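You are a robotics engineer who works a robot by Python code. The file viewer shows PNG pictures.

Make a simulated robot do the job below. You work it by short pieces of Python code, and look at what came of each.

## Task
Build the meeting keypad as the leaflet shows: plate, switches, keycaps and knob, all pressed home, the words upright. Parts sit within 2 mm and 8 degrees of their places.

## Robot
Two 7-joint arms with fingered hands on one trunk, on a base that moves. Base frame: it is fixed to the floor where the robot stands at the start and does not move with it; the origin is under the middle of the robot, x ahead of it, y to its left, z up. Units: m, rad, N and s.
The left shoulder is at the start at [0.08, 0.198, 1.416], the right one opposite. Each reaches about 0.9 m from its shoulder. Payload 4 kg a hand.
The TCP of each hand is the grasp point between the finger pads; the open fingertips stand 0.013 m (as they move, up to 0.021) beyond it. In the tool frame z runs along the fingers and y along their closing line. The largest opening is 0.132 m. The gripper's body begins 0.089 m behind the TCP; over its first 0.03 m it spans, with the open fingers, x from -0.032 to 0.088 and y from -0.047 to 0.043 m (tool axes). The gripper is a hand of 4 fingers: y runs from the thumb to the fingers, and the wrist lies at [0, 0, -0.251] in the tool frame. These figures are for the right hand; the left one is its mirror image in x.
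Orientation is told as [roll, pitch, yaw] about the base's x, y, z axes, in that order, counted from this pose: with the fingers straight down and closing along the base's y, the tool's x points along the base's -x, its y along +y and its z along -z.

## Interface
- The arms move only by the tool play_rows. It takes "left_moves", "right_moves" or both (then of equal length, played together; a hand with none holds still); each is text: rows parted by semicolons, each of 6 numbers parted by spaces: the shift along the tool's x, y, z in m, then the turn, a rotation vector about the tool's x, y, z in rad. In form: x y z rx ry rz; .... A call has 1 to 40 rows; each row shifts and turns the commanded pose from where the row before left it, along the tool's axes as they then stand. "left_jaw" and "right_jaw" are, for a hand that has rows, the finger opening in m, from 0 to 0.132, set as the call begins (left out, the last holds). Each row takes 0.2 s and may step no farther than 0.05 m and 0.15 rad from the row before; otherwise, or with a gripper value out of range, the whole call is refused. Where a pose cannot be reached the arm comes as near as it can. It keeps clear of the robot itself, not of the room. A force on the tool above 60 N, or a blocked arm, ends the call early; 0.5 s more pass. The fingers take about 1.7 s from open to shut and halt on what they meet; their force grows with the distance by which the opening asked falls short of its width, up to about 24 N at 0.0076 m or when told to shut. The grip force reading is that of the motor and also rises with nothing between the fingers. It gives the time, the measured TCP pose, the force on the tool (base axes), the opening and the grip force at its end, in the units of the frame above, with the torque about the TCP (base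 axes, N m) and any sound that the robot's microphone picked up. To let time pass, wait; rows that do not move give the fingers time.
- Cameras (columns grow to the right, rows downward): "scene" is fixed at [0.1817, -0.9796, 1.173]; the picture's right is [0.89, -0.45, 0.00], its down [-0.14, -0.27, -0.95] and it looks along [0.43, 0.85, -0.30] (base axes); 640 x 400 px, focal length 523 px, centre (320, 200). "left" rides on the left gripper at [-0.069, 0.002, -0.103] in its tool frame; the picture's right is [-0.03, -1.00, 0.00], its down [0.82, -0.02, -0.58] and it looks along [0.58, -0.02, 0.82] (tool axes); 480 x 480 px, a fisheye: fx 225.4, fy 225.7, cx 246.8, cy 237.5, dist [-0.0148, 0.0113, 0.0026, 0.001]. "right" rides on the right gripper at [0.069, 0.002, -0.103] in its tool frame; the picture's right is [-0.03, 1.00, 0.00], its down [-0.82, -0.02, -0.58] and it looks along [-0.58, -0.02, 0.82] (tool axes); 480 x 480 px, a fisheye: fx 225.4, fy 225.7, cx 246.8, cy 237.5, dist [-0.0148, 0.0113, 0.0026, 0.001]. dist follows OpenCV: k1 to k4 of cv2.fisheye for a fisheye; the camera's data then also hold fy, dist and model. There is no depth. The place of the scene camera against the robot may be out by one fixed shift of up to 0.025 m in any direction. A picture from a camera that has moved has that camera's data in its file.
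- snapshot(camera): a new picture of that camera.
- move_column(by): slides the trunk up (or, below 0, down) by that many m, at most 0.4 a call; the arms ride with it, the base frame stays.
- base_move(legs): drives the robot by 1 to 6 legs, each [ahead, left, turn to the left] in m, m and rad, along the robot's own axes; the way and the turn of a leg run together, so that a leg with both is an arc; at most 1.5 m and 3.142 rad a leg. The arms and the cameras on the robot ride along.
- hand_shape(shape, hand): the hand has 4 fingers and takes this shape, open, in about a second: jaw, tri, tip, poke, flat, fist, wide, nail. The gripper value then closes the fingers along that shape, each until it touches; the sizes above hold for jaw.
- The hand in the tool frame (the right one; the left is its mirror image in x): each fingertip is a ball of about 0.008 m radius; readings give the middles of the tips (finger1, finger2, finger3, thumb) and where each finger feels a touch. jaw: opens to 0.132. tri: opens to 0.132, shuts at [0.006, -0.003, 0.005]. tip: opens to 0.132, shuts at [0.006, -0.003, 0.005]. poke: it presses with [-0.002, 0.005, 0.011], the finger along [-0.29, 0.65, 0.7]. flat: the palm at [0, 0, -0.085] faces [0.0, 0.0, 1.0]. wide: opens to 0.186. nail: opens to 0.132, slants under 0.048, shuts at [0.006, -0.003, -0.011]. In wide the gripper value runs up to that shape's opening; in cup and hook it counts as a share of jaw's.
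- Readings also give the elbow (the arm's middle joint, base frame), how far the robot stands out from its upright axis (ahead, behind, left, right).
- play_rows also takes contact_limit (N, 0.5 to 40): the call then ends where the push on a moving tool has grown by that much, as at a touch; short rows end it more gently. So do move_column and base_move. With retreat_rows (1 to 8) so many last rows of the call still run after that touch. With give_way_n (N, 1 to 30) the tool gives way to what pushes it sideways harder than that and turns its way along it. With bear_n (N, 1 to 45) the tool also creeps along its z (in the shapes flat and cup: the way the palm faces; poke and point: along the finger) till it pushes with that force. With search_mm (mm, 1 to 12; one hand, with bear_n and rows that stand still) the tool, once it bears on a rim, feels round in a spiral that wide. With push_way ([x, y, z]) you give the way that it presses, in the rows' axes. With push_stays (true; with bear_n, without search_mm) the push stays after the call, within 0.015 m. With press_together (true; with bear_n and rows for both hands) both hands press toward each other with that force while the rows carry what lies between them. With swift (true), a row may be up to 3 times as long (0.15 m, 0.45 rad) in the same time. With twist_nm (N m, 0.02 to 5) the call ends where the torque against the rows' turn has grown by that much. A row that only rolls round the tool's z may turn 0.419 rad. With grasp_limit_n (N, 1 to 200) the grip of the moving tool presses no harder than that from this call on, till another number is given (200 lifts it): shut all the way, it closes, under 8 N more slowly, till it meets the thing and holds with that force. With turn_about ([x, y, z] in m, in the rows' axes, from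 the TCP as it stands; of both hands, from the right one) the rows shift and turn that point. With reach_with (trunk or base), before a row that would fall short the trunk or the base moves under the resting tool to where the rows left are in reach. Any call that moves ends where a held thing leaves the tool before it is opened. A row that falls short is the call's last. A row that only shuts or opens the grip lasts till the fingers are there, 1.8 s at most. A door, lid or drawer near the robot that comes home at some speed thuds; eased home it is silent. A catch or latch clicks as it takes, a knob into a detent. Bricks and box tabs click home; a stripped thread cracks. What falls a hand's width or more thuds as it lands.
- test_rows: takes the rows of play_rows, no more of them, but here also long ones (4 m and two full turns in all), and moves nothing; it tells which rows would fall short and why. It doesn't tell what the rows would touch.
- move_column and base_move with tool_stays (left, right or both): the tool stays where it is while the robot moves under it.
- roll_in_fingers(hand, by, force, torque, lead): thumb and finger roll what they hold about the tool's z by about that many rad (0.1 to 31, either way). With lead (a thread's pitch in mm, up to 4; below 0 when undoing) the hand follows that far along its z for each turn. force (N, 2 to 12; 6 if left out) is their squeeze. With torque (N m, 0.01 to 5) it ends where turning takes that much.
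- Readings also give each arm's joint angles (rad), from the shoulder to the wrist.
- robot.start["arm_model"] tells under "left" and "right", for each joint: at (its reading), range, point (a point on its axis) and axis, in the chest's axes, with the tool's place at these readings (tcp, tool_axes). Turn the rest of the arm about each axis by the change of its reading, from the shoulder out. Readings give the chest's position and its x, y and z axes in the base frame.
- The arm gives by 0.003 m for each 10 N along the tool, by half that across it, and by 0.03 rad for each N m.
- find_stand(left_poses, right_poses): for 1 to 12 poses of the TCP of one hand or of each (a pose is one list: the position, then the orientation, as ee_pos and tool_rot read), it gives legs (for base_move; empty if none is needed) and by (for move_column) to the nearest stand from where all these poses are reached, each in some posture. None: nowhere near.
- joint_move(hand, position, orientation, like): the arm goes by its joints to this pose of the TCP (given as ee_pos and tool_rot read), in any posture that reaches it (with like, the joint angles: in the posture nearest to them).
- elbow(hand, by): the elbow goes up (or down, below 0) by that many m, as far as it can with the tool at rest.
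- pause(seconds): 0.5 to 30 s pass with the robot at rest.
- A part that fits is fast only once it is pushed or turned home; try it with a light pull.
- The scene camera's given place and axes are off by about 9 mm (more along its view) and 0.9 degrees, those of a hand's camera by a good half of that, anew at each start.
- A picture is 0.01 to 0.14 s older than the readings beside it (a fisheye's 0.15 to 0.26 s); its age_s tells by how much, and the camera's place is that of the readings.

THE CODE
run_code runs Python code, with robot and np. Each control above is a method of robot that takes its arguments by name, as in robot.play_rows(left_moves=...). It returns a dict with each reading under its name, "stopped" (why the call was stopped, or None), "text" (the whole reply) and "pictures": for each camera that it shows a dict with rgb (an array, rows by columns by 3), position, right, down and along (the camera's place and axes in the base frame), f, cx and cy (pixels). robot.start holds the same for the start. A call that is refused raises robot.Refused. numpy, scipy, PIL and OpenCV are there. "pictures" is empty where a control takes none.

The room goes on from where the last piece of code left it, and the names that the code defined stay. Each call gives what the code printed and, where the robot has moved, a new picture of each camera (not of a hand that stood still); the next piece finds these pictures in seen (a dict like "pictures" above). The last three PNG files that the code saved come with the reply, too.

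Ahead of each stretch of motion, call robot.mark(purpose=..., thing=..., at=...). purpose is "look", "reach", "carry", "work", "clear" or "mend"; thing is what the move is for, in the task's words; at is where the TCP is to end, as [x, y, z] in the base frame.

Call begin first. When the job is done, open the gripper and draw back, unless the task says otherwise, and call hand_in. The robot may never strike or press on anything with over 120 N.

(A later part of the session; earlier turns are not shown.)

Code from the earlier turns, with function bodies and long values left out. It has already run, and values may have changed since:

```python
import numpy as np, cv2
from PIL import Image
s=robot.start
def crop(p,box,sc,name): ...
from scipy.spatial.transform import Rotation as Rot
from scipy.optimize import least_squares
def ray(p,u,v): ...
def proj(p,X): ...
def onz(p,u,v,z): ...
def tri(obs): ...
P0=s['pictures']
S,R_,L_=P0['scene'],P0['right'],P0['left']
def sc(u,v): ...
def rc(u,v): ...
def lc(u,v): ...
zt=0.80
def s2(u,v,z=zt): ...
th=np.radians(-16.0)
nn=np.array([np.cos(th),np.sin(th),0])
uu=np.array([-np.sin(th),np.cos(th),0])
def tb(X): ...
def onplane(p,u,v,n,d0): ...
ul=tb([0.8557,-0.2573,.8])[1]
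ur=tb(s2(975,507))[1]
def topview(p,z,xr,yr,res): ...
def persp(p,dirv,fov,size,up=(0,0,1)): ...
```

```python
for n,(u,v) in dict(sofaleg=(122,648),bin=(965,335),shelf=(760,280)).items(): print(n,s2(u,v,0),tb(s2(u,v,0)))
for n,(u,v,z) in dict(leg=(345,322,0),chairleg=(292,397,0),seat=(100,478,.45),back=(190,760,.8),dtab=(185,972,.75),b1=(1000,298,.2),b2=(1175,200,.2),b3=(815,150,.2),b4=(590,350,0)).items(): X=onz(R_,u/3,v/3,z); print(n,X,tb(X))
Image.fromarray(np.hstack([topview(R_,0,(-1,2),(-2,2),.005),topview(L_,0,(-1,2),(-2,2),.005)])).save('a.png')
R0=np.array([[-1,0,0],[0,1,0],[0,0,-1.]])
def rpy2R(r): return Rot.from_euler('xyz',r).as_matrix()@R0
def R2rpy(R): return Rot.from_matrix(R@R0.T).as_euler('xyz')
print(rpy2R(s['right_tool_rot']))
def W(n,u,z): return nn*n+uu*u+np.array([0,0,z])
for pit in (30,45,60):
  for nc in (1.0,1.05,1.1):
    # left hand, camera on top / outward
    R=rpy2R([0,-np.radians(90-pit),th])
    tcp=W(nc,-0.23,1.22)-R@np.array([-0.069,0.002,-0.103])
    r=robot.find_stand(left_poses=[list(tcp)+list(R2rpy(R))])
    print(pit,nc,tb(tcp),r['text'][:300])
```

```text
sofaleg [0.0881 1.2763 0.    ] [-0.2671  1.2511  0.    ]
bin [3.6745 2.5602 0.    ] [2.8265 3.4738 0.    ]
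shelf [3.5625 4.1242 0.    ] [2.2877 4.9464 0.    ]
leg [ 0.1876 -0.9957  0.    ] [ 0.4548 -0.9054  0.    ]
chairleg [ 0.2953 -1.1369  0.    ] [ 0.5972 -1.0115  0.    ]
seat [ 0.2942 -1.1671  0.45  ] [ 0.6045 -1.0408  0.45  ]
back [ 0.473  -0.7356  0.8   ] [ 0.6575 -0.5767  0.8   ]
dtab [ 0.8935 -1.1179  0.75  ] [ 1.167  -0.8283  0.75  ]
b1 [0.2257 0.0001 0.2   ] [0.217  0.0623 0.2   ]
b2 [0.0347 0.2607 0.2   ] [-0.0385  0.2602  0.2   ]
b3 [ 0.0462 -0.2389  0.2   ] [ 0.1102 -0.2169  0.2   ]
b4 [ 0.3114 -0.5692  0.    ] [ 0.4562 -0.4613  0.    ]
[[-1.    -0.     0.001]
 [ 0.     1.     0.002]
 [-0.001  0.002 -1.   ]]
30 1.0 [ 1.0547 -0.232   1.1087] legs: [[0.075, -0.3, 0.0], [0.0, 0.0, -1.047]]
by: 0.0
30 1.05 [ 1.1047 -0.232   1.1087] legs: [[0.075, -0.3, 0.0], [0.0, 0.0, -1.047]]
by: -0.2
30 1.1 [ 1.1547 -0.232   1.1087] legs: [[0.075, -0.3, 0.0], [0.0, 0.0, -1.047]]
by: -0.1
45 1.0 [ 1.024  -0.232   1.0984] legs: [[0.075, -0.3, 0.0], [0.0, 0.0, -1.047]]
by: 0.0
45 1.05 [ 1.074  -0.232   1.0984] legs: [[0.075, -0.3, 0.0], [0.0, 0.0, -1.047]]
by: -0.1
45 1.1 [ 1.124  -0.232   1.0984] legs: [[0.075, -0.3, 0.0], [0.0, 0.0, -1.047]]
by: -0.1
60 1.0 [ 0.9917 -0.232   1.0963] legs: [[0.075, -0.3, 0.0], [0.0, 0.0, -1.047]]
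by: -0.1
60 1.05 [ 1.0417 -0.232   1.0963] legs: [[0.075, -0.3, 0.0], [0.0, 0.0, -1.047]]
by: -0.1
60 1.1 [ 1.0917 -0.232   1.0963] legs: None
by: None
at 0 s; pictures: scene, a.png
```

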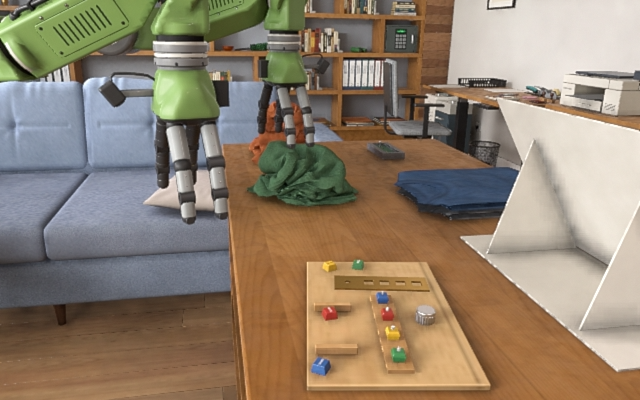

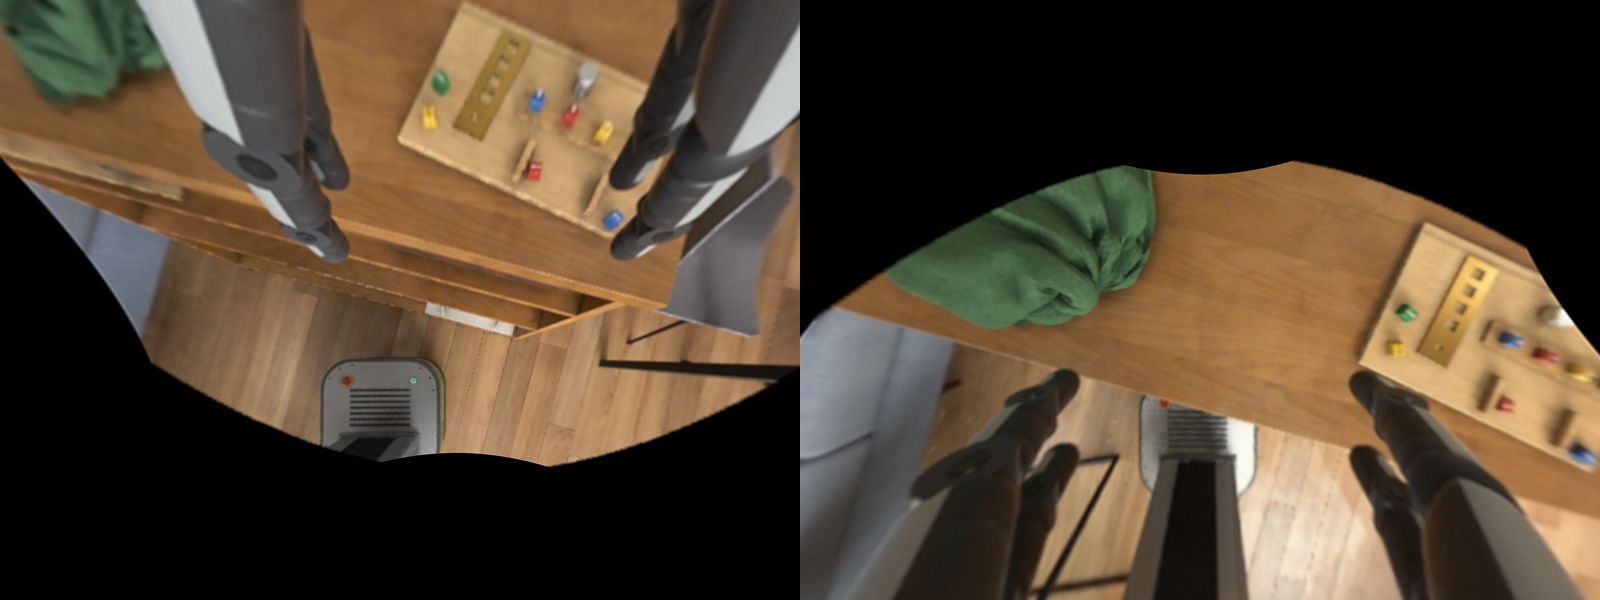

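```python
AM=s['arm_model']
def fk(hand,q,full=False):
    m=AM[hand]; T=np.eye(4); pts=[]
    for i in range(7):
        a=np.array(m['axis'][i]); a=a/np.linalg.norm(a); p=np.array(m['point'][i])
        pts.append(T[:3,:3]@p+T[:3,3])
        Ri=Rot.from_rotvec(a*(q[i]-m['at'][i])).as_matrix(); Ti=np.eye(4); Ti[:3,:3]=Ri; Ti[:3,3]=p-Ri@p
        T=T@Ti
    pos=T[:3,:3]@np.array(m['tcp'])+T[:3,3]; R=T[:3,:3]@np.array(m['tool_axes']).T
    return (pos,R,np.array(pts)) if full else (pos,R)
def Rz(a): return Rot.from_euler('z',a).as_matrix()
def ik(hand,pos,R,base,q0,w=0.003):
    # base: x,y,heading,chest z
    Rb=Rz(base[2]); o=np.array([base[0],base[1],base[3]])
    pl=Rb.T@(pos-o); Rl=Rb.T@R; rg=np.array(AM[hand]['range']); q0=np.clip(q0,rg[:,0]+1e-3,rg[:,1]-1e-3)
    def f(q):
        p,Rr=fk(hand,q); return np.r_[p-pl,0.2*Rot.from_matrix(Rr@Rl.T).as_rotvec(),w*(q-q0)]
    r=least_squares(f,q0,bounds=(rg[:,0],rg[:,1]))
    return r.x,np.linalg.norm(r.fun[:6]),(fk(hand,r.x,True)[2]@Rb.T+o)
CAM={'left':np.array([-0.069,0.002,-0.103]),'right':np.array([0.069,0.002,-0.103])}
def lookpose(nc,uc,zc,pit,yaw=0):
    R=rpy2R([0,-np.radians(90-pit),th+yaw]); return W(nc,uc,zc)-R@CAM['left'],R
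def ikpath(hand,p0,Ra,p1,Rb,base,q,N=10):
    rv=Rot.from_matrix(Rb@Ra.T).as_rotvec(); mx=0
    for t in np.linspace(0,1,N+1)[1:]:
        q,e,pts=ik(hand,p0+(p1-p0)*t,Rot.from_rotvec(rv*t).as_matrix()@Ra,base,q); mx=max(mx,e)
    return q,mx,pts
ql=np.array(s['left_joint angles'])
for rel,bn in ((-45,0.135),(-70,0.14),(-90,0.17)):
  for cz in (1.41,1.31):
    hd=th+np.radians(rel); bu=-0.23-(0.08*np.sin(np.radians(rel))+0.198*np.cos(np.radians(rel)))
    b=W(bn,bu,0); base=[b[0],b[1],hd,cz]
    p0=Rz(hd)@np.array([0.554,-0.058,0])+[b[0],b[1],cz-0.43]; Ra=Rz(hd)@R0
    for nc in (1.08,1.12):
        p1,Rb=lookpose(nc,-0.23,1.16,52)
        q,e,pts=ikpath('left',p0,Ra,p1,Rb,base,ql)
        print(rel,cz,nc,round(bu,3),q.round(2),round(e,4),[tuple(tb(x)[[0,2]].round(2)) for x in pts[3:]])
```

```text
-45 1.41 1.08 -0.313 [ 0.78  1.07 -0.23  0.81  2.82  1.16 -1.88] 0.0001 [(np.float64(0.63), np.float64(1.24)), (np.float64(0.73), np.float64(1.22)), (np.float64(0.93), np.float64(1.23)), (np.float64(0.98), np.float64(1.18))]
-45 1.41 1.12 -0.313 [ 0.77  1.27 -0.21  0.37  2.86  0.84 -1.73] 0.0177 [(np.float64(0.65), np.float64(1.31)), (np.float64(0.75), np.float64(1.26)), (np.float64(0.95), np.float64(1.23)), (np.float64(1.0), np.float64(1.18))]
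-45 1.31 1.08 -0.313 [ 0.78  1.09 -0.16  0.99  2.7   1.5  -2.  ] 0.0001 [(np.float64(0.64), np.float64(1.16)), (np.float64(0.74), np.float64(1.16)), (np.float64(0.93), np.float64(1.23)), (np.float64(0.98), np.float64(1.18))]
-45 1.31 1.12 -0.313 [ 0.78  1.42 -0.22  0.4   2.84  1.1  -1.86] 0.0013 [(np.float64(0.67), np.float64(1.26)), (np.float64(0.77), np.float64(1.23)), (np.float64(0.97), np.float64(1.23)), (np.float64(1.02), np.float64(1.18))]
-70 1.41 1.08 -0.223 [ 1.21  0.92 -0.16  1.01  2.77  1.3  -1.93] 0.0001 [(np.float64(0.63), np.float64(1.21)), (np.float64(0.73), np.float64(1.19)), (np.float64(0.93), np.float64(1.23)), (np.float64(0.98), np.float64(1.18))]
-70 1.41 1.12 -0.223 [ 1.21  1.2  -0.21  0.52  2.86  0.99 -1.82] 0.0014 [(np.float64(0.67), np.float64(1.29)), (np.float64(0.77), np.float64(1.25)), (np.float64(0.97), np.float64(1.23)), (np.float64(1.02), np.float64(1.18))]
-70 1.31 1.08 -0.223 [ 1.21  0.89  0.07  1.05  2.66  1.6  -2.04] 0.0001 [(np.float64(0.64), np.float64(1.14)), (np.float64(0.75), np.float64(1.15)), (np.float64(0.93), np.float64(1.23)), (np.float64(0.98), np.float64(1.18))]
-70 1.31 1.12 -0.223 [ 1.21  1.13 -0.06  0.76  2.74  1.38 -1.96] 0.0001 [(np.float64(0.67), np.float64(1.19)), (np.float64(0.77), np.float64(1.18)), (np.float64(0.97), np.float64(1.23)), (np.float64(1.02), np.float64(1.18))]
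-90 1.41 1.08 -0.15 [ 1.56  0.77  0.01  1.03  2.75  1.36 -1.95] 0.0001 [(np.float64(0.63), np.float64(1.2)), (np.float64(0.73), np.float64(1.18)), (np.float64(0.93), np.float64(1.23)), (np.float64(0.98), np.float64(1.18))]
-90 1.41 1.12 -0.15 [ 1.56  1.02 -0.09  0.72  2.82  1.15 -1.87] 0.0002 [(np.float64(0.67), np.float64(1.25)), (np.float64(0.77), np.float64(1.22)), (np.float64(0.97), np.float64(1.23)), (np.float64(1.02), np.float64(1.18))]
-90 1.31 1.08 -0.15 [ 1.56  0.76  0.24  1.03  2.64  1.65 -2.06] 0.0001 [(np.float64(0.65), np.float64(1.13)), (np.float64(0.75), np.float64(1.14)), (np.float64(0.93), np.float64(1.23)), (np.float64(0.98), np.float64(1.18))]
-90 1.31 1.12 -0.15 [ 1.56  0.98  0.11  0.81  2.71  1.46 -1.99] 0.0002 [(np.float64(0.67), np.float64(1.17)), (np.float64(0.78), np.float64(1.17)), (np.float64(0.97), np.float64(1.23)), (np.float64(1.02), np.float64(1.18))]
at 0 s; pictures: none, as the robot has not moved
```

```python
last=s
def upd(r):
    global last
    last=r; return r
def pose(hand,r=None):
    r=r or last; return np.array(r[hand+'_ee_pos']),rpy2R(r[hand+'_tool_rot'])
def show(r,hands=('left','right')):
    print('t',r.get('time'),'stopped',r.get('stopped'),'base',r.get('robot x, y, heading'))
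    for h in hands:
        if h+'_ee_pos' in r: print(' ',h,r[h+'_ee_pos'],'tb',tb(r[h+'_ee_pos']),r[h+'_tool_rot'],'F',r[h+'_force'],'T',r[h+'_wrist_torque'],'w',r[h+'_width'],'g',r[h+'_finger_force'],'q',r[h+'_joint angles'])
    known=('time:','left_','right_','trunk travel','robot x','stands out','chest')
    for l in r['text'].split('\n'):
        if not l.startswith(known) or 'touch' in l or 'mean' in l: print('  |',l)
def leg_to(n,u,hd,frm=None):
    x,y,h=frm or last['robot x, y, heading']; d=Rz(-h)@(W(n,u,0)-[x,y,0]); t=hd-h
    k=1 if abs(t)<1e-6 else (t/2)/np.sin(t/2); v=k*Rz(-t/2)@d
    return [float(v[0]),float(v[1]),float(t)]
lg=leg_to(0.06,-0.14,th-np.pi/2); print(lg)
pl,Rl=lookpose(1.11,-0.23,1.17,52)
robot.mark(purpose='look',thing='leaflet',at=list(map(float,pl)))
r=upd(robot.base_move(legs=[lg])); show(r); print(r['text']); print(tb([*r['robot x, y, heading'][:2],0]))
```

```text
[0.1510055977462823, -0.08608805387629248, -1.8540490071139892]
t 5.4 stopped None base [0.0097, -0.1492, -1.888]
  left [-0.216, -0.6601, 0.987] tb [-0.0257 -0.6941  0.987 ] [0.002, 0.002, -1.89] F [-0.2, -0.3, 0.0] T [-0.03, -0.02, 0.0] w 0.1323 g 0.0 q [-0.494, 0.733, -0.131, 1.306, 2.189, 2.457, -2.03]
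  right [-0.4061, -0.3406, 0.9776] tb [-0.2965 -0.4393  0.9776] [0.004, 0.001, -1.889] F [-0.2, -0.4, -1.5] T [0.0, 0.02, -0.05] w 0.1321 g 0.1 q [0.548, -0.682, 0.972, 1.719, 2.007, 2.686, -0.113]
  | cut short: leg 1
time: 5.4
left_ee_pos: [-0.216, -0.6601, 0.987]
left_tool_rot: [0.002, 0.002, -1.89]
left_force: [-0.2, -0.3, 0.0]
left_wrist_torque: [-0.03, -0.02, 0.0]
left_width: 0.1323
left_finger_force: 0.0
left_shape: jaw
left_fingertips: [[-0.018, 0.0742, 0.0044], [0.0181, 0.0747, 0.0055], [0.0176, -0.0745, 0.0056], [-0.0182, -0.0744, 0.0051]]
left_joint angles: [-0.494, 0.733, -0.131, 1.306, 2.189, 2.457, -2.03]
left_elbow: [0.007, -0.4524, 1.1747]
right_ee_pos: [-0.4061, -0.3406, 0.9776]
right_tool_rot: [0.004, 0.001, -1.889]
right_force: [-0.2, -0.4, -1.5]
right_wrist_torque: [0.0, 0.02, -0.05]
right_width: 0.1321
right_finger_force: 0.1
right_shape: jaw
right_fingertips: [[0.0182, 0.0739, 0.0054], [-0.0178, 0.0741, 0.0057], [-0.0178, -0.074, 0.0039], [0.018, -0.0739, 0.005]]
right_joint angles: [0.548, -0.682, 0.972, 1.719, 2.007, 2.686, -0.113]
right_elbow: [-0.1822, -0.1512, 1.134]
trunk travel left (down, up): [-0.825, 0.015]
robot x, y, heading: [0.0097, -0.1492, -1.888]
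stands out: [0.65, 0.275, 0.287, 0.422]
chest position: [0.0105, -0.1522, 1.416]
chest axes: [[-0.3137, -0.9495, -0.0023], [0.9495, -0.3137, 0.0019], [-0.0025, -0.0016, 1.0]]
cut short: leg 1
[ 0.0504 -0.1407  0.    ]
at 5 s; pictures: scene, right, left
```

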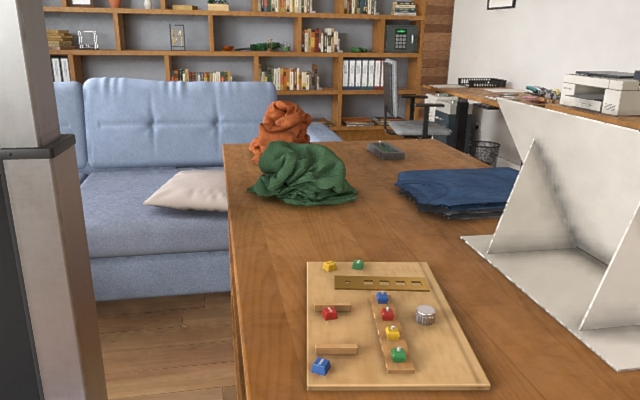

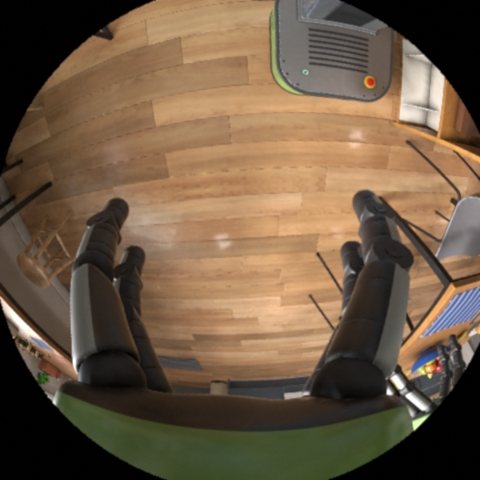

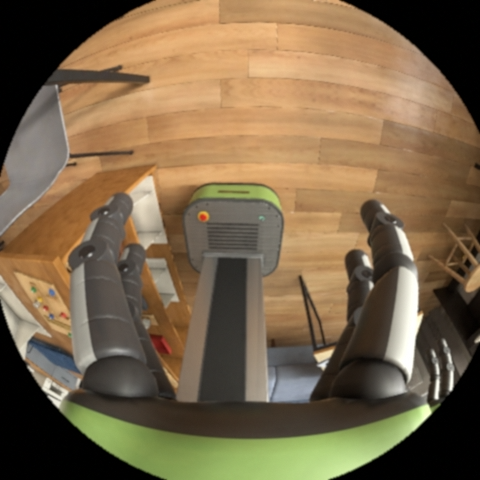

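```python
P1=dict(seen)
Image.fromarray(persp(seen['left'],[0.6,0.55,-0.75],70,1000)).save('a.png')
Image.fromarray(persp(seen['right'],[0.7,0.1,-0.8],60,1000)).save('b.png')
def tview(p,z,nr,ur,res):
    ns=np.arange(nr[1],nr[0],-res); us=np.arange(ur[1],ur[0],-res)
    N,U=np.meshgrid(ns,us,indexing='ij'); P=N[...,None]*nn+U[...,None]*uu+[0,0,z]
    uv=proj(p,P).astype(np.float32)
    im=cv2.remap(p['rgb'],uv[...,0],uv[...,1],cv2.INTER_CUBIC)
    im[((P-p['position'])@p['along'])<0.01]=0
    return im
Image.fromarray(np.hstack([tview(seen['left'],0.0,(-.8,.8),(-1,1.5),.003),tview(seen['right'],0.0,(-.8,.8),(-1,1.5),.003)])).save('c.png')
```

```text
at 5 s; pictures: a.png, b.png, c.png
```

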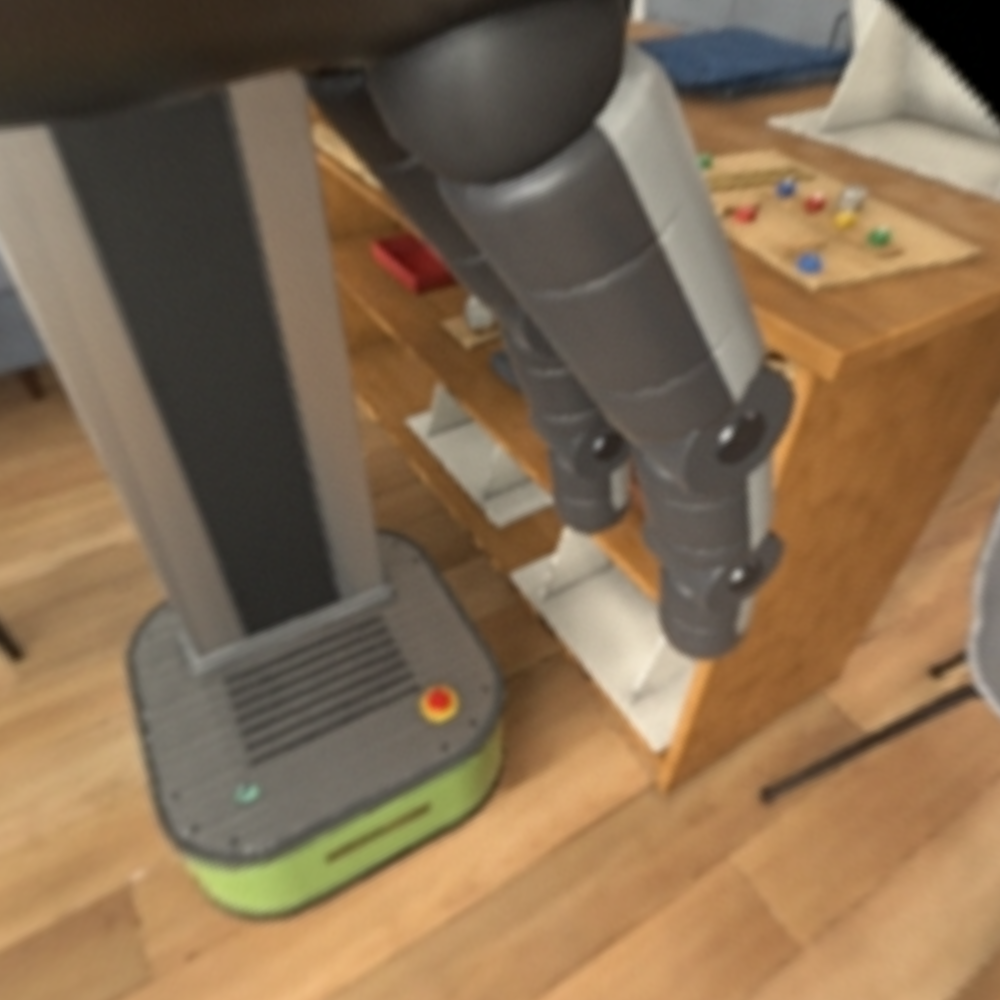

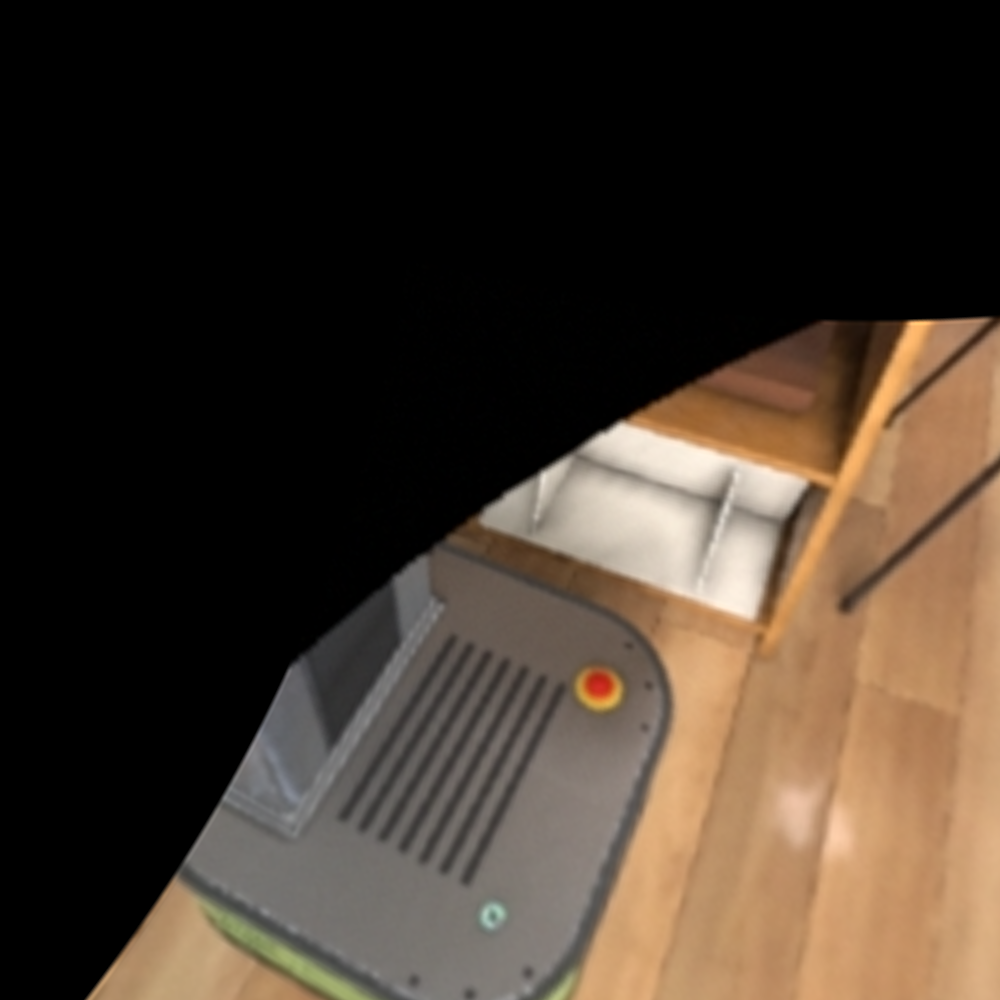

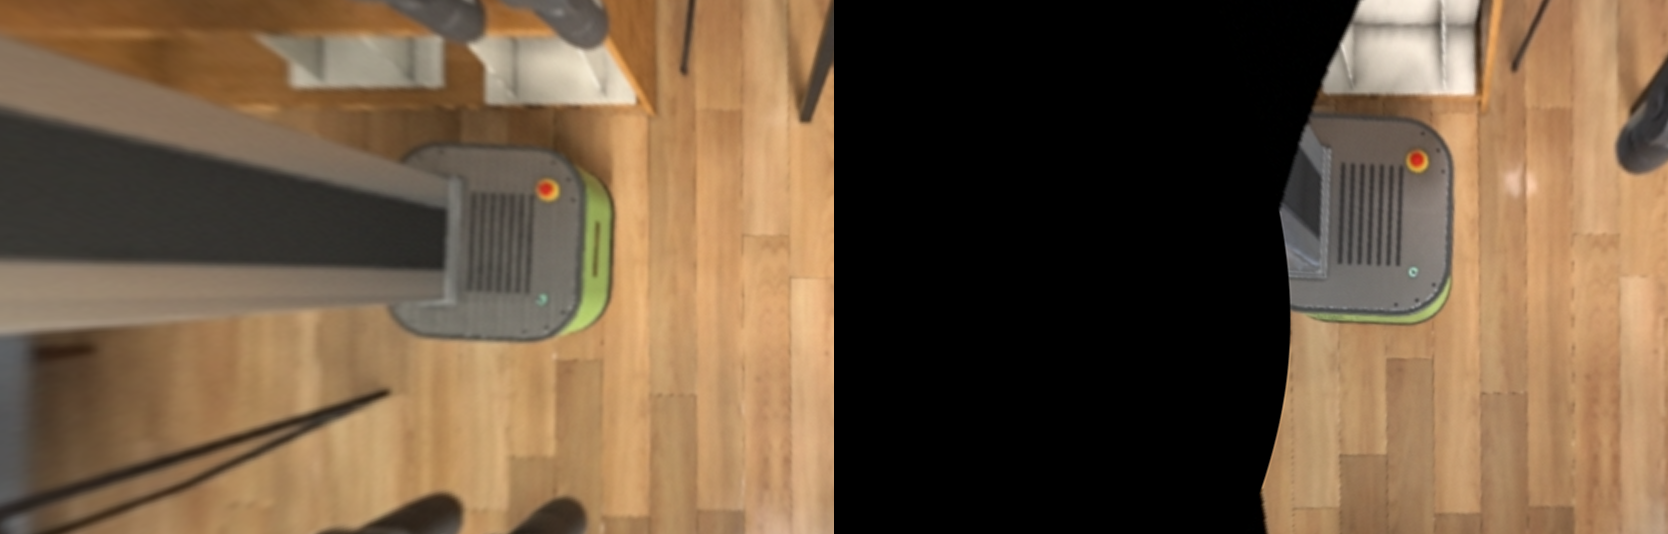

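```python
lg=leg_to(0.165,-0.15,th-np.pi/2); print(lg)
r=upd(robot.base_move(legs=[lg])); show(r); print(tb([*r['robot x, y, heading'][:2],0]))
from scipy.interpolate import CubicSpline, PchipInterpolator
def path(p0,Ra,wps,v=0.03,w=0.11,ease=True,nmin=1):
    """smooth path through waypoints [(pos,R)], returns list of poses, one per row"""
    Ps=[np.array(p0)]+[np.array(p) for p,_ in wps]; Rs=[Ra]+[R for _,R in wps]
    seg=[max(np.linalg.norm(Ps[i+1]-Ps[i])/v,Rot.from_matrix(Rs[i+1]@Rs[i].T).magnitude()/w,1e-3) for i in range(len(wps))]
    t=np.r_[0,np.cumsum(seg)]
    fp=PchipInterpolator(t,np.array(Ps)) if len(wps)>1 else (lambda x: Ps[0]+(Ps[1]-Ps[0])*x/t[-1])
    from scipy.spatial.transform import Slerp
    fr=Slerp(t,Rot.from_matrix(Rs))
    tt=np.linspace(0,t[-1],600); PP=np.array([fp(x) for x in tt]); RR=fr(tt)
    ds=np.maximum(np.linalg.norm(np.diff(PP,axis=0),axis=1)/v,(RR[1:]*RR[:-1].inv()).magnitude()/w)+1e-9
    ss=np.r_[0,np.cumsum(ds)]; L=ss[-1]
    N=max(int(np.ceil(L+(1.5 if ease and L>1.5 else 0))),nmin)
    wt=np.ones(N)
    if ease and N>=4: wt[0]=.45; wt[-1]=.35; wt[-2]=.75
    sN=np.cumsum(wt)/wt.sum()*L; tn=np.clip(np.interp(sN,ss,tt),0,t[-1])
    return [(np.array(fp(x)),fr(x).as_matrix()) for x in tn]
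def rows_of(p,R,poses):
    out=[]
    for p1,R1 in poses:
        out.append(np.r_[R.T@(p1-p),Rot.from_matrix(R.T@R1).as_rotvec()]); p,R=p1,R1
    return out
def txt(rows): return '; '.join(' '.join('%.5f'%x for x in r) for r in rows)
def plan(hand,wps,**k):
    p,R=pose(hand); return rows_of(p,R,path(p,R,wps,**k))
def test(hand,wps,**k):
    rows=plan(hand,wps,**k); r=robot.test_rows(**{hand+'_moves':txt(rows[:40])}); print(len(rows),r['text']); return r
def base_now(): return [*last['chest position'][:2],last['robot x, y, heading'][2],last['chest position'][2]]
def simq(hand,wps,**k):
    p,R=pose(hand); q=np.array(last[hand+'_joint angles'])
    for p1,R1 in path(p,R,wps,**k)[1::2]+[wps[-1]]:
        q,e,pts=ik(hand,p1,R1,base_now(),q); print(tb(p1).round(3),q.round(2),round(e,4),'elb',tb(pts[3]).round(2),'wr',tb(pts[5]).round(2))
Rmid=rpy2R([0,-0.3,th-0.8])
pl,Rl=lookpose(1.10,-0.23,1.20,52)
wps=[(W(0.55,-0.52,1.10),Rmid),(W(0.85,-0.30,1.15),rpy2R([0,-0.6,th-0.15])),(pl,Rl)]
test('left',wps,v=0.045,w=0.13); simq('left',wps,v=0.045,w=0.13)
```

```text
[0.007078670869679494, 0.1147125075657619, 0.03795099288601067]
t 7.3 stopped None base [0.1241, -0.191, -1.857]
  left [-0.0849, -0.7101, 0.9864] tb [ 0.1141 -0.706   0.9864] [-0.001, 0.003, -1.852] F [0.3, -0.5, 0.2] T [-0.03, -0.01, 0.02] w 0.1323 g 0.1 q [-0.494, 0.733, -0.131, 1.306, 2.19, 2.456, -2.028]
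  right [-0.2873, -0.3967, 0.9791] tb [-0.1668 -0.4605  0.9791] [0.0, 0.001, -1.852] F [0.4, -0.1, -0.8] T [0.0, 0.03, -0.01] w 0.1321 g 0.0 q [0.548, -0.681, 0.972, 1.717, 2.005, 2.686, -0.113]
[ 0.1719 -0.1494  0.    ]
27 every row is in reach
left fingertips at the last pose, as now bent (base frame): [[1.038, -0.461, 1.085], [1.01, -0.453, 1.063], [0.97, -0.596, 1.063], [0.997, -0.603, 1.085]]
[ 0.174 -0.687  1.004] [-0.42  0.51  0.05  1.49  1.92  2.75 -2.26] 0.0001 elb [ 0.29 -0.42  1.15] wr [ 0.17 -0.68  1.26]
[ 0.255 -0.658  1.028] [-0.3   0.03  0.71  1.38  1.77  2.86 -2.36] 0.0002 elb [ 0.33 -0.37  1.15] wr [ 0.24 -0.64  1.28]
[ 0.335 -0.624  1.05 ] [-0.15 -0.29  1.03  1.43  1.73  2.86 -2.39] 0.0001 elb [ 0.36 -0.32  1.15] wr [ 0.31 -0.59  1.3 ]
[ 0.415 -0.587  1.07 ] [ 0.05 -0.5   1.16  1.57  1.71  2.86 -2.46] 0.0 elb [ 0.37 -0.28  1.16] wr [ 0.38 -0.55  1.32]
[ 0.494 -0.548  1.088] [ 0.3  -0.61  1.19  1.72  1.75  2.83 -2.54] 0.0 elb [ 0.38 -0.26  1.16] wr [ 0.45 -0.5   1.33]
[ 0.572 -0.508  1.104] [ 0.58 -0.62  1.17  1.8   1.82  2.79 -2.61] 0.0 elb [ 0.38 -0.25  1.15] wr [ 0.51 -0.45  1.34]
[ 0.642 -0.454  1.12 ] [ 0.85 -0.59  1.14  1.86  1.89  2.73 -2.66] 0.0 elb [ 0.39 -0.25  1.15] wr [ 0.56 -0.4   1.35]
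[ 0.707 -0.393  1.135] [ 1.11 -0.51  1.08  1.88  2.    2.66 -2.7 ] 0.0 elb [ 0.41 -0.25  1.15] wr [ 0.6  -0.35  1.36]
[ 0.775 -0.337  1.146] [ 1.33 -0.33  0.97  1.84  2.13  2.55 -2.65] 0.0 elb [ 0.44 -0.25  1.14] wr [ 0.65 -0.3   1.36]
[ 0.856 -0.298  1.15 ] [ 1.45 -0.08  0.81  1.72  2.28  2.34 -2.45] 0.0 elb [ 0.49 -0.25  1.15] wr [ 0.72 -0.28  1.36]
[ 0.941 -0.274  1.138] [ 1.51  0.18  0.64  1.5   2.44  2.1  -2.31] 0.0 elb [ 0.55 -0.24  1.16] wr [ 0.8  -0.26  1.34]
[ 1.024 -0.252  1.112] [ 1.55  0.44  0.45  1.24  2.6   1.78 -2.15] 0.0 elb [ 0.59 -0.24  1.18] wr [ 0.87 -0.25  1.31]
[ 1.095 -0.235  1.083] [ 1.58  0.72  0.23  0.93  2.73  1.45 -2.  ] 0.0001 elb [ 0.64 -0.23  1.22] wr [ 0.94 -0.23  1.28]
[ 1.109 -0.232  1.076] [ 1.58  0.8   0.18  0.85  2.75  1.37 -1.96] 0.0 elb [ 0.65 -0.23  1.23] wr [ 0.95 -0.23  1.27]
at 7 s; pictures: scene, right, left
```

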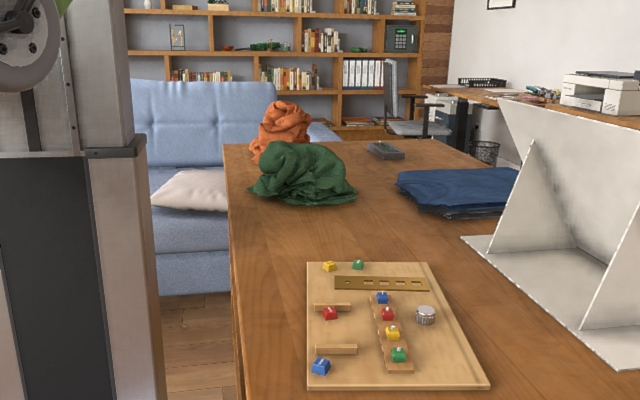

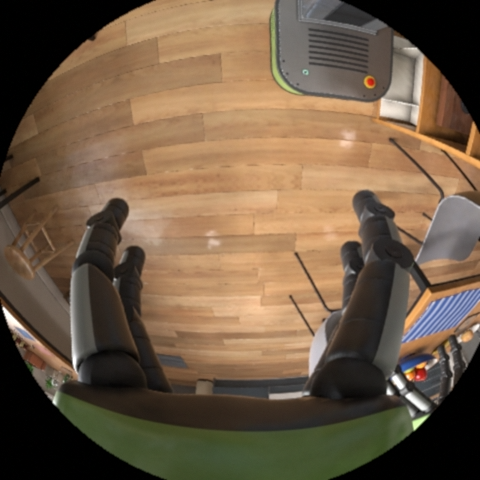

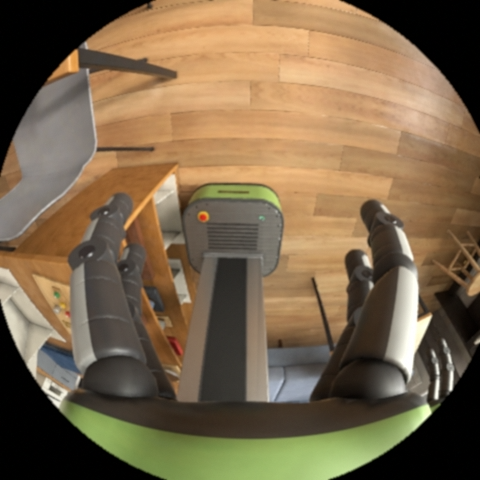

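```python
def go(hand,wps,jaw=None,v=0.042,w=0.125,nmin=1,extra=0,quiet=False,**kw):
    rows=plan(hand,wps,v=v,w=w,nmin=nmin)+[np.zeros(6)]*extra
    assert len(rows)<=40,len(rows)
    a={hand+'_moves':txt(rows)}
    if jaw is not None: a[hand+'_jaw']=jaw
    r=upd(robot.play_rows(**a,**kw))
    if not quiet:
        show(r,[hand]); p,R=pose(hand); print('  err mm',((p-wps[-1][0])*1000).round(1),'rot',Rot.from_matrix(R@wps[-1][1].T).as_rotvec().round(3),'rows',len(rows))
    return r
wps=[(W(0.58,-0.60,1.09),rpy2R([0,-0.4,th-0.8])),(W(0.88,-0.33,1.16),rpy2R([0,-0.62,th-0.2])),(pl,Rl)]
robot.mark(purpose='look',thing='leaflet',at=list(map(float,pl)))
r=go('left',wps)
p=robot.snapshot(camera='left')['pictures']['left']; LF1=p
def planeview(p,o,ex,ey,xr,yr,res):
    xs=np.arange(xr[0],xr[1],res); ys=np.arange(yr[0],yr[1],res)
    X,Y=np.meshgrid(xs,ys); P=o+X[...,None]*ex+Y[...,None]*ey
    uv=proj(p,P).astype(np.float32)
    return cv2.remap(p['rgb'],uv[...,0],uv[...,1],cv2.INTER_CUBIC)
lo=W(1.01,-0.23,0.93); ldown=0.455*nn-0.89*np.array([0,0,1.])
Image.fromarray(planeview(p,lo,uu,ldown,(-.25,.25),(-.18,.18),.00035)).save('a.png')
```

```text
t 14.3 stopped None base [0.1237, -0.1908, -1.857]
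  left [1.0025, -0.531, 1.0783] tb [ 1.11   -0.2341  1.0783] [0.002, -0.66, -0.283] F [-0.3, 0.2, 0.2] T [0.04, 0.03, 0.01] w 0.1323 g 0.1 q [1.571, 0.846, 0.073, 0.915, 2.747, 1.382, -1.963]
  | left joints allow a turn about the tool's z of: [1.047, -4.887]
  err mm [ 0.4 -2.3  1.9] rot [ 0.002  0.003 -0.003] rows 30
at 14 s; pictures: scene, left, a.png
```

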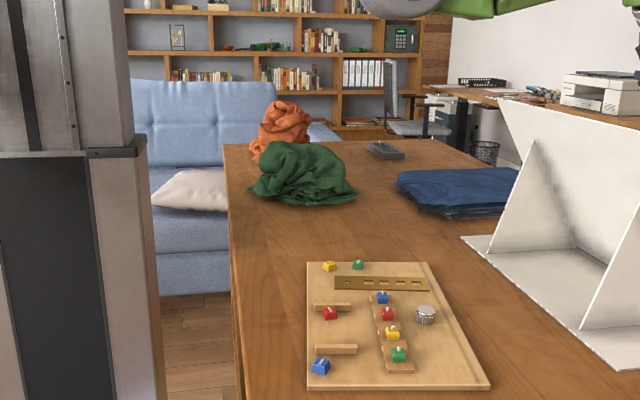

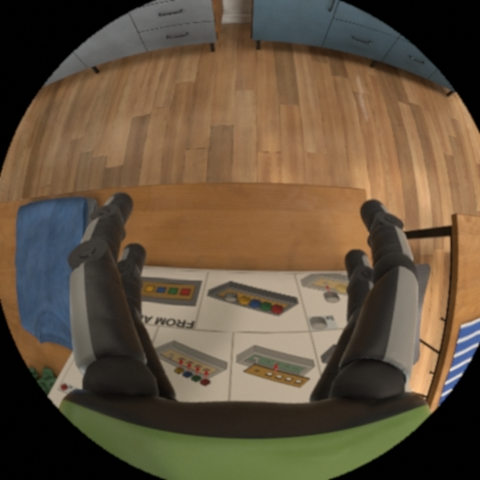

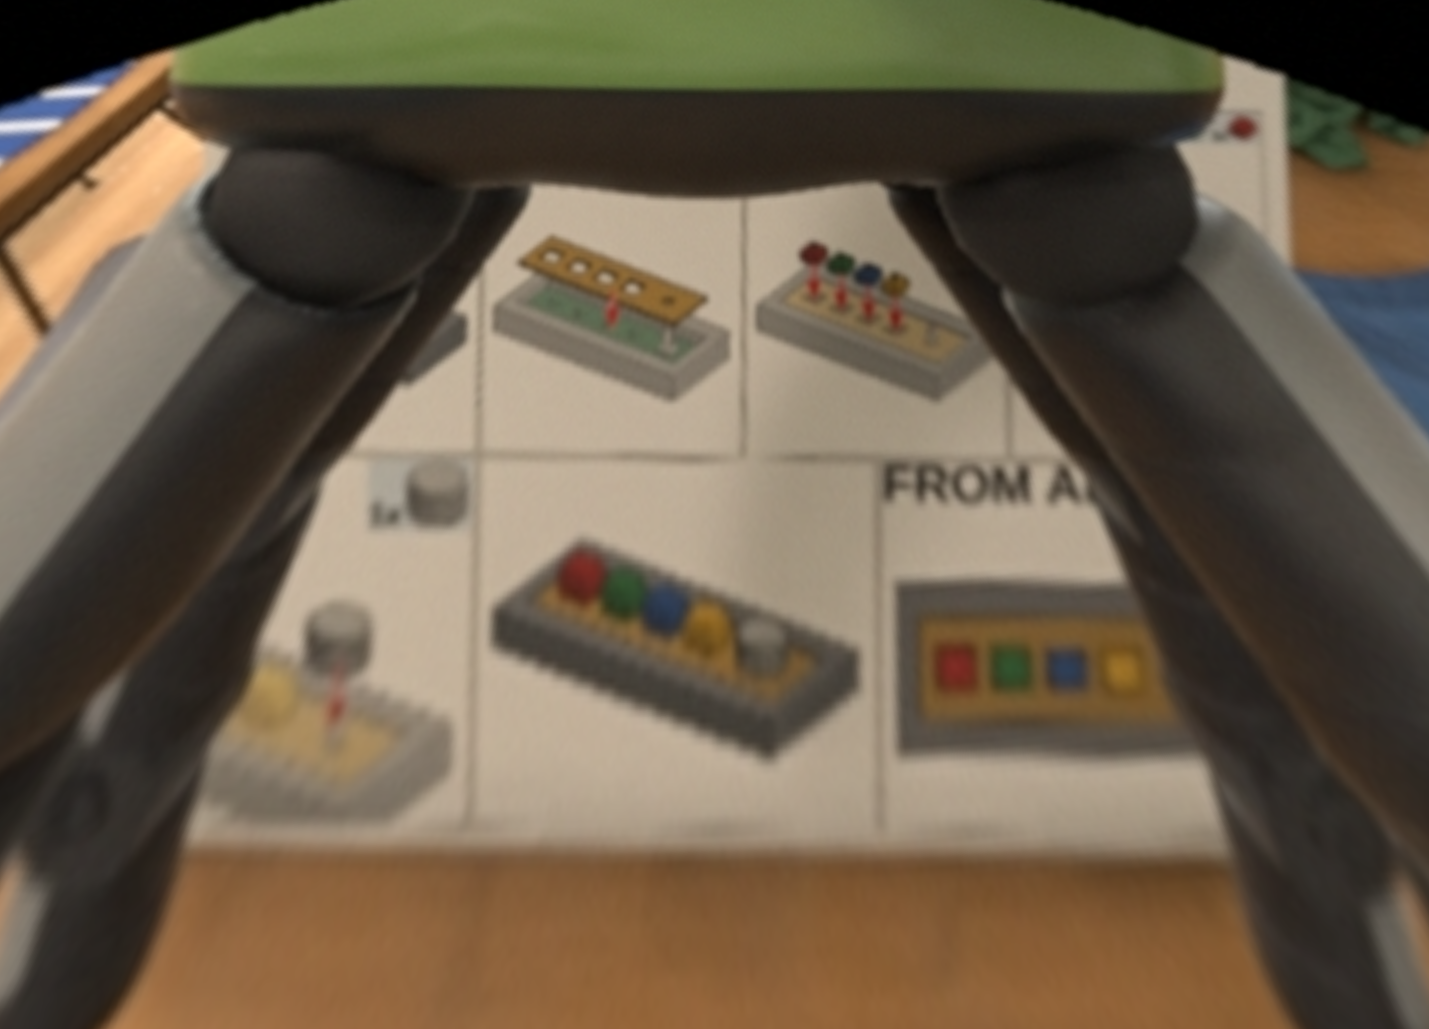

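```python
q=np.array(last['left_joint angles'])
for cz in (1.416,1.33,1.28):
  for (nc,zc,pit) in ((1.10,1.15,65),(1.10,1.13,72),(1.11,1.12,68),(1.09,1.16,78)):
    p1,R1=lookpose(nc,-0.23,zc,pit); b=base_now(); b[3]=cz
    qq,e,pts=ik('left',p1,R1,b,q); print(cz,nc,zc,pit,tb(p1).round(3),qq.round(2),round(e,4),[tb(x)[[0,2]].round(2).tolist() for x in pts[3:]])
print('orange top',tri([(S,285,101),(P0['right'],478,300)]))
for uo in (0.55,0.7,0.85): print(tb(onplane(S,285,101,uu,uo)))
print('green top',tb(onplane(S,290,142,uu,0.36)))
```

```text
1.416 1.1 1.15 65 [ 1.081 -0.232  1.027] [ 1.58  0.96  0.    0.72  2.71  1.49 -2.  ] 0.0 [[0.67, 1.25], [0.77, 1.23], [0.97, 1.26], [1.0, 1.19]]
1.416 1.1 1.13 72 [ 1.066 -0.232  1.011] [ 1.58  1.1  -0.07  0.55  2.7   1.5  -2.01] 0.0001 [[0.68, 1.28], [0.78, 1.25], [0.99, 1.25], [1.01, 1.18]]
1.416 1.11 1.12 68 [ 1.085 -0.232  0.999] [ 1.58  1.2  -0.16  0.42  2.79  1.27 -1.92] 0.0005 [[0.69, 1.3], [0.78, 1.25], [0.99, 1.23], [1.02, 1.17]]
1.416 1.09 1.16 78 [ 1.044 -0.232  1.045] [ 1.58  1.08  0.02  0.59  2.59  1.78 -2.12] 0.0001 [[0.68, 1.29], [0.79, 1.27], [0.99, 1.29], [1.01, 1.22]]
1.33 1.1 1.15 65 [ 1.081 -0.232  1.027] [ 1.58  0.96  0.14  0.8   2.59  1.77 -2.12] 0.0 [[0.67, 1.19], [0.78, 1.19], [0.97, 1.26], [1.0, 1.19]]
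1.33 1.1 1.13 72 [ 1.066 -0.232  1.011] [ 1.58  1.05  0.1   0.68  2.57  1.82 -2.14] 0.0 [[0.68, 1.21], [0.79, 1.2], [0.99, 1.25], [1.01, 1.18]]
1.33 1.11 1.12 68 [ 1.085 -0.232  0.999] [ 1.58  1.07  0.04  0.67  2.64  1.66 -2.07] 0.0 [[0.68, 1.21], [0.79, 1.19], [0.99, 1.23], [1.02, 1.17]]
1.33 1.09 1.16 78 [ 1.044 -0.232  1.045] [ 1.58  1.07  0.2   0.6   2.46  2.04 -2.25] 0.0001 [[0.69, 1.24], [0.79, 1.23], [0.99, 1.29], [1.01, 1.22]]
1.28 1.1 1.15 65 [ 1.081 -0.232  1.027] [ 1.58  1.    0.21  0.78  2.53  1.89 -2.18] 0.0 [[0.68, 1.16], [0.79, 1.17], [0.97, 1.26], [1.0, 1.19]]
1.28 1.1 1.13 72 [ 1.066 -0.232  1.011] [ 1.58  1.07  0.18  0.66  2.5   1.95 -2.21] 0.0 [[0.69, 1.18], [0.79, 1.18], [0.99, 1.25], [1.01, 1.18]]
1.28 1.11 1.12 68 [ 1.085 -0.232  0.999] [ 1.58  1.08  0.11  0.68  2.57  1.81 -2.13] 0.0 [[0.69, 1.17], [0.79, 1.17], [0.99, 1.23], [1.02, 1.17]]
1.28 1.09 1.16 78 [ 1.044 -0.232  1.045] [ 1.58  1.12  0.29  0.52  2.4   2.14 -2.31] 0.0001 [[0.69, 1.22], [0.8, 1.22], [0.99, 1.29], [1.01, 1.22]]
orange top (array([0.5826, 0.118 , 0.9821]), [array([-28.1,  23.9]), array([-8.9, 38.3])])
[0.626  0.55   1.0002]
[0.6449 0.7    0.9822]
[0.6638 0.85   0.9642]
green top [0.6124 0.36   0.9237]
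at 14 s; pictures: none, as the robot has not moved
```

```python
p1,R1=lookpose(1.10,-0.19,1.125,70)
robot.mark(purpose='look',thing='leaflet',at=list(map(float,p1)))
r=go('left',[(p1,R1)],v=0.025,w=0.08)
def snap(cam,n=4):
    ps=[robot.snapshot(camera=cam)['pictures'][cam] for _ in range(n+1)][1:]
    p=dict(ps[-1]); p['rgb']=np.clip(np.mean([x['rgb'].astype(float) for x in ps],0)+.5,0,255).astype(np.uint8); return p
LF2=snap('left')
lo=W(0.995,-0.24,0.93)
Image.fromarray(planeview(LF2,lo,uu,ldown,(-.25,.25),(-.18,.18),.00035)).save('a.png')
```

```text
t 16.1 stopped None base [0.1237, -0.1908, -1.857]
  left [0.9741, -0.477, 1.0052] tb [ 1.0678 -0.19    1.0052] [-0.005, -0.352, -0.279] F [0.4, 0.0, 0.2] T [0.03, 0.01, 0.0] w 0.1323 g 0.0 q [1.646, 1.07, -0.065, 0.56, 2.761, 1.436, -2.061]
  | left joints allow a turn about the tool's z of: [0.873, -5.061]
  err mm [-1.9  2.6  0.6] rot [-0.005 -0.002 -0.001] rows 6
at 16 s; pictures: scene, left, a.png
```

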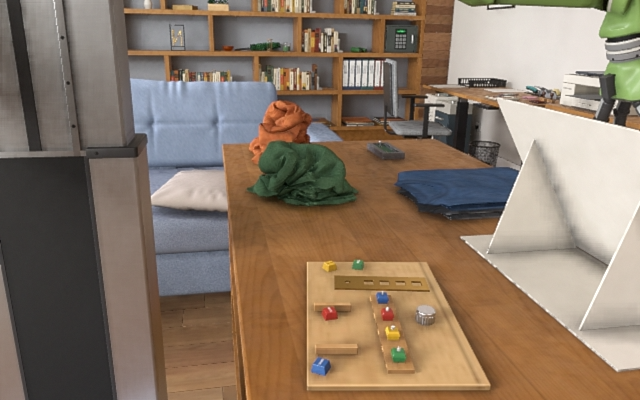

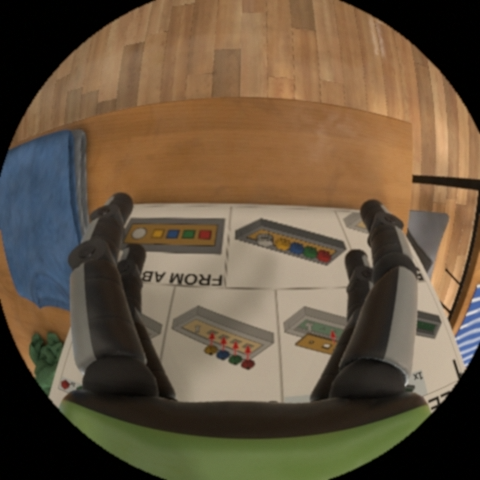

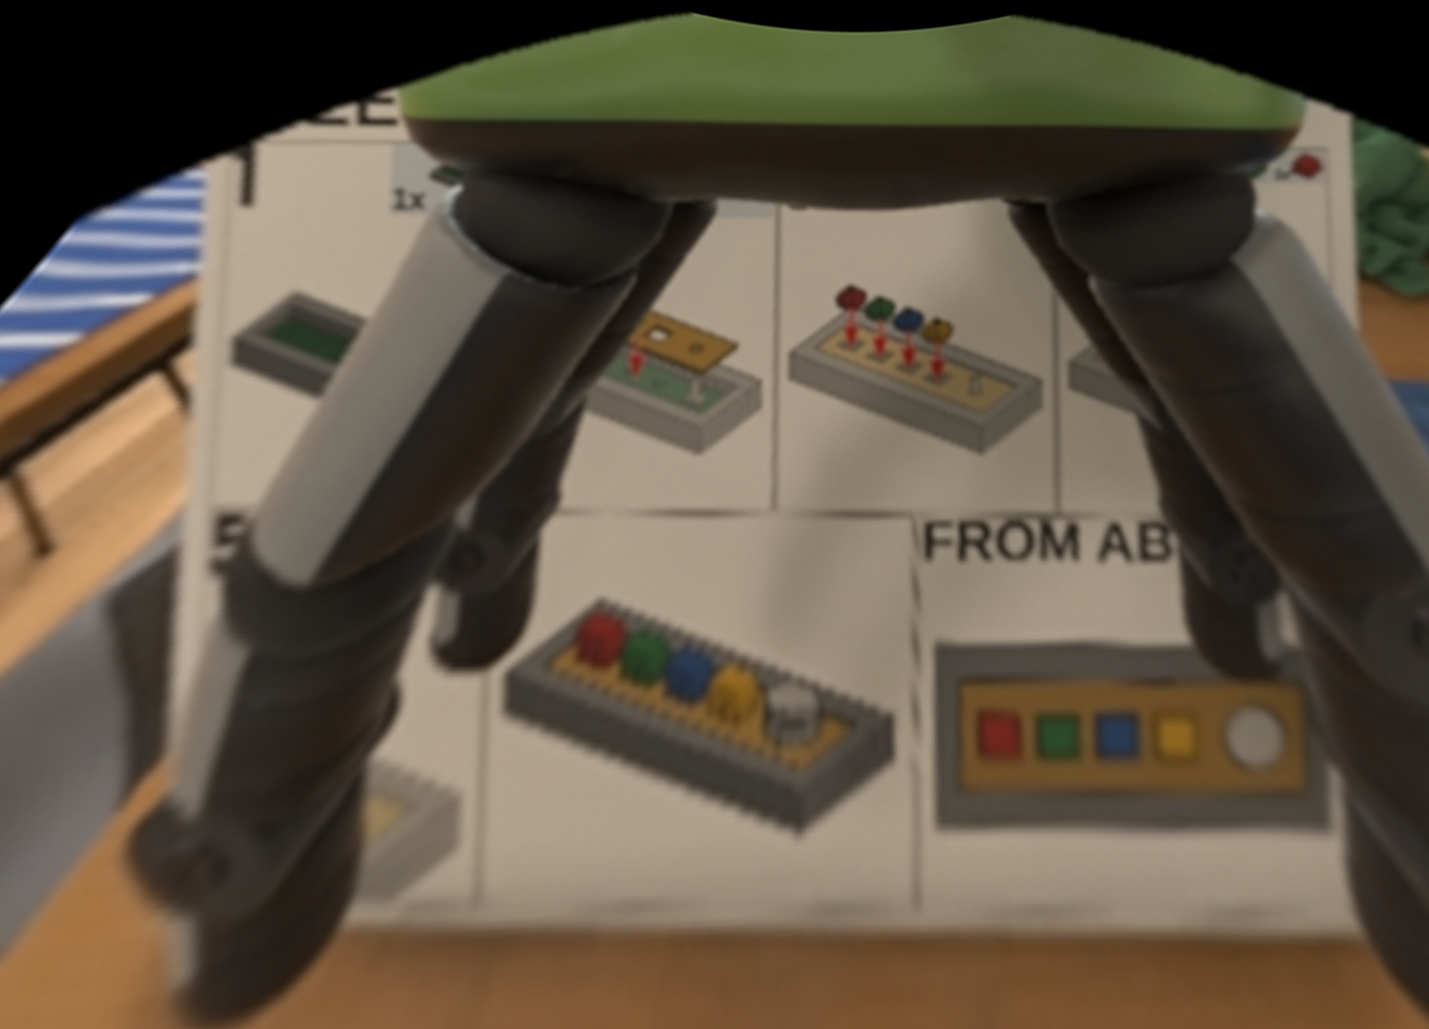

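```python
p1,R1=lookpose(1.07,-0.115,1.215,80)
robot.mark(purpose='look',thing='leaflet',at=list(map(float,p1)))
r=go('left',[(p1,R1)],v=0.03,w=0.08)
LF3=snap('left')
Image.fromarray(planeview(LF3,lo,uu,ldown,(-.25,.25),(-.18,.18),.00035)).save('a.png')
```

```text
t 17.7 stopped None base [0.1237, -0.1908, -1.857]
  left [0.9449, -0.3947, 1.1012] tb [ 1.0171 -0.119   1.1012] [0.001, -0.175, -0.276] F [-0.1, 0.3, 0.0] T [-0.03, 0.03, -0.02] w 0.1323 g 0.1 q [1.758, 1.002, 0.201, 0.641, 2.482, 2.054, -2.436]
  | left joints allow a turn about the tool's z of: [0.524, -5.411]
  err mm [-3.3 -1.1 -0.4] rot [ 0.001 -0.001  0.003] rows 6
at 18 s; pictures: scene, left, a.png
```

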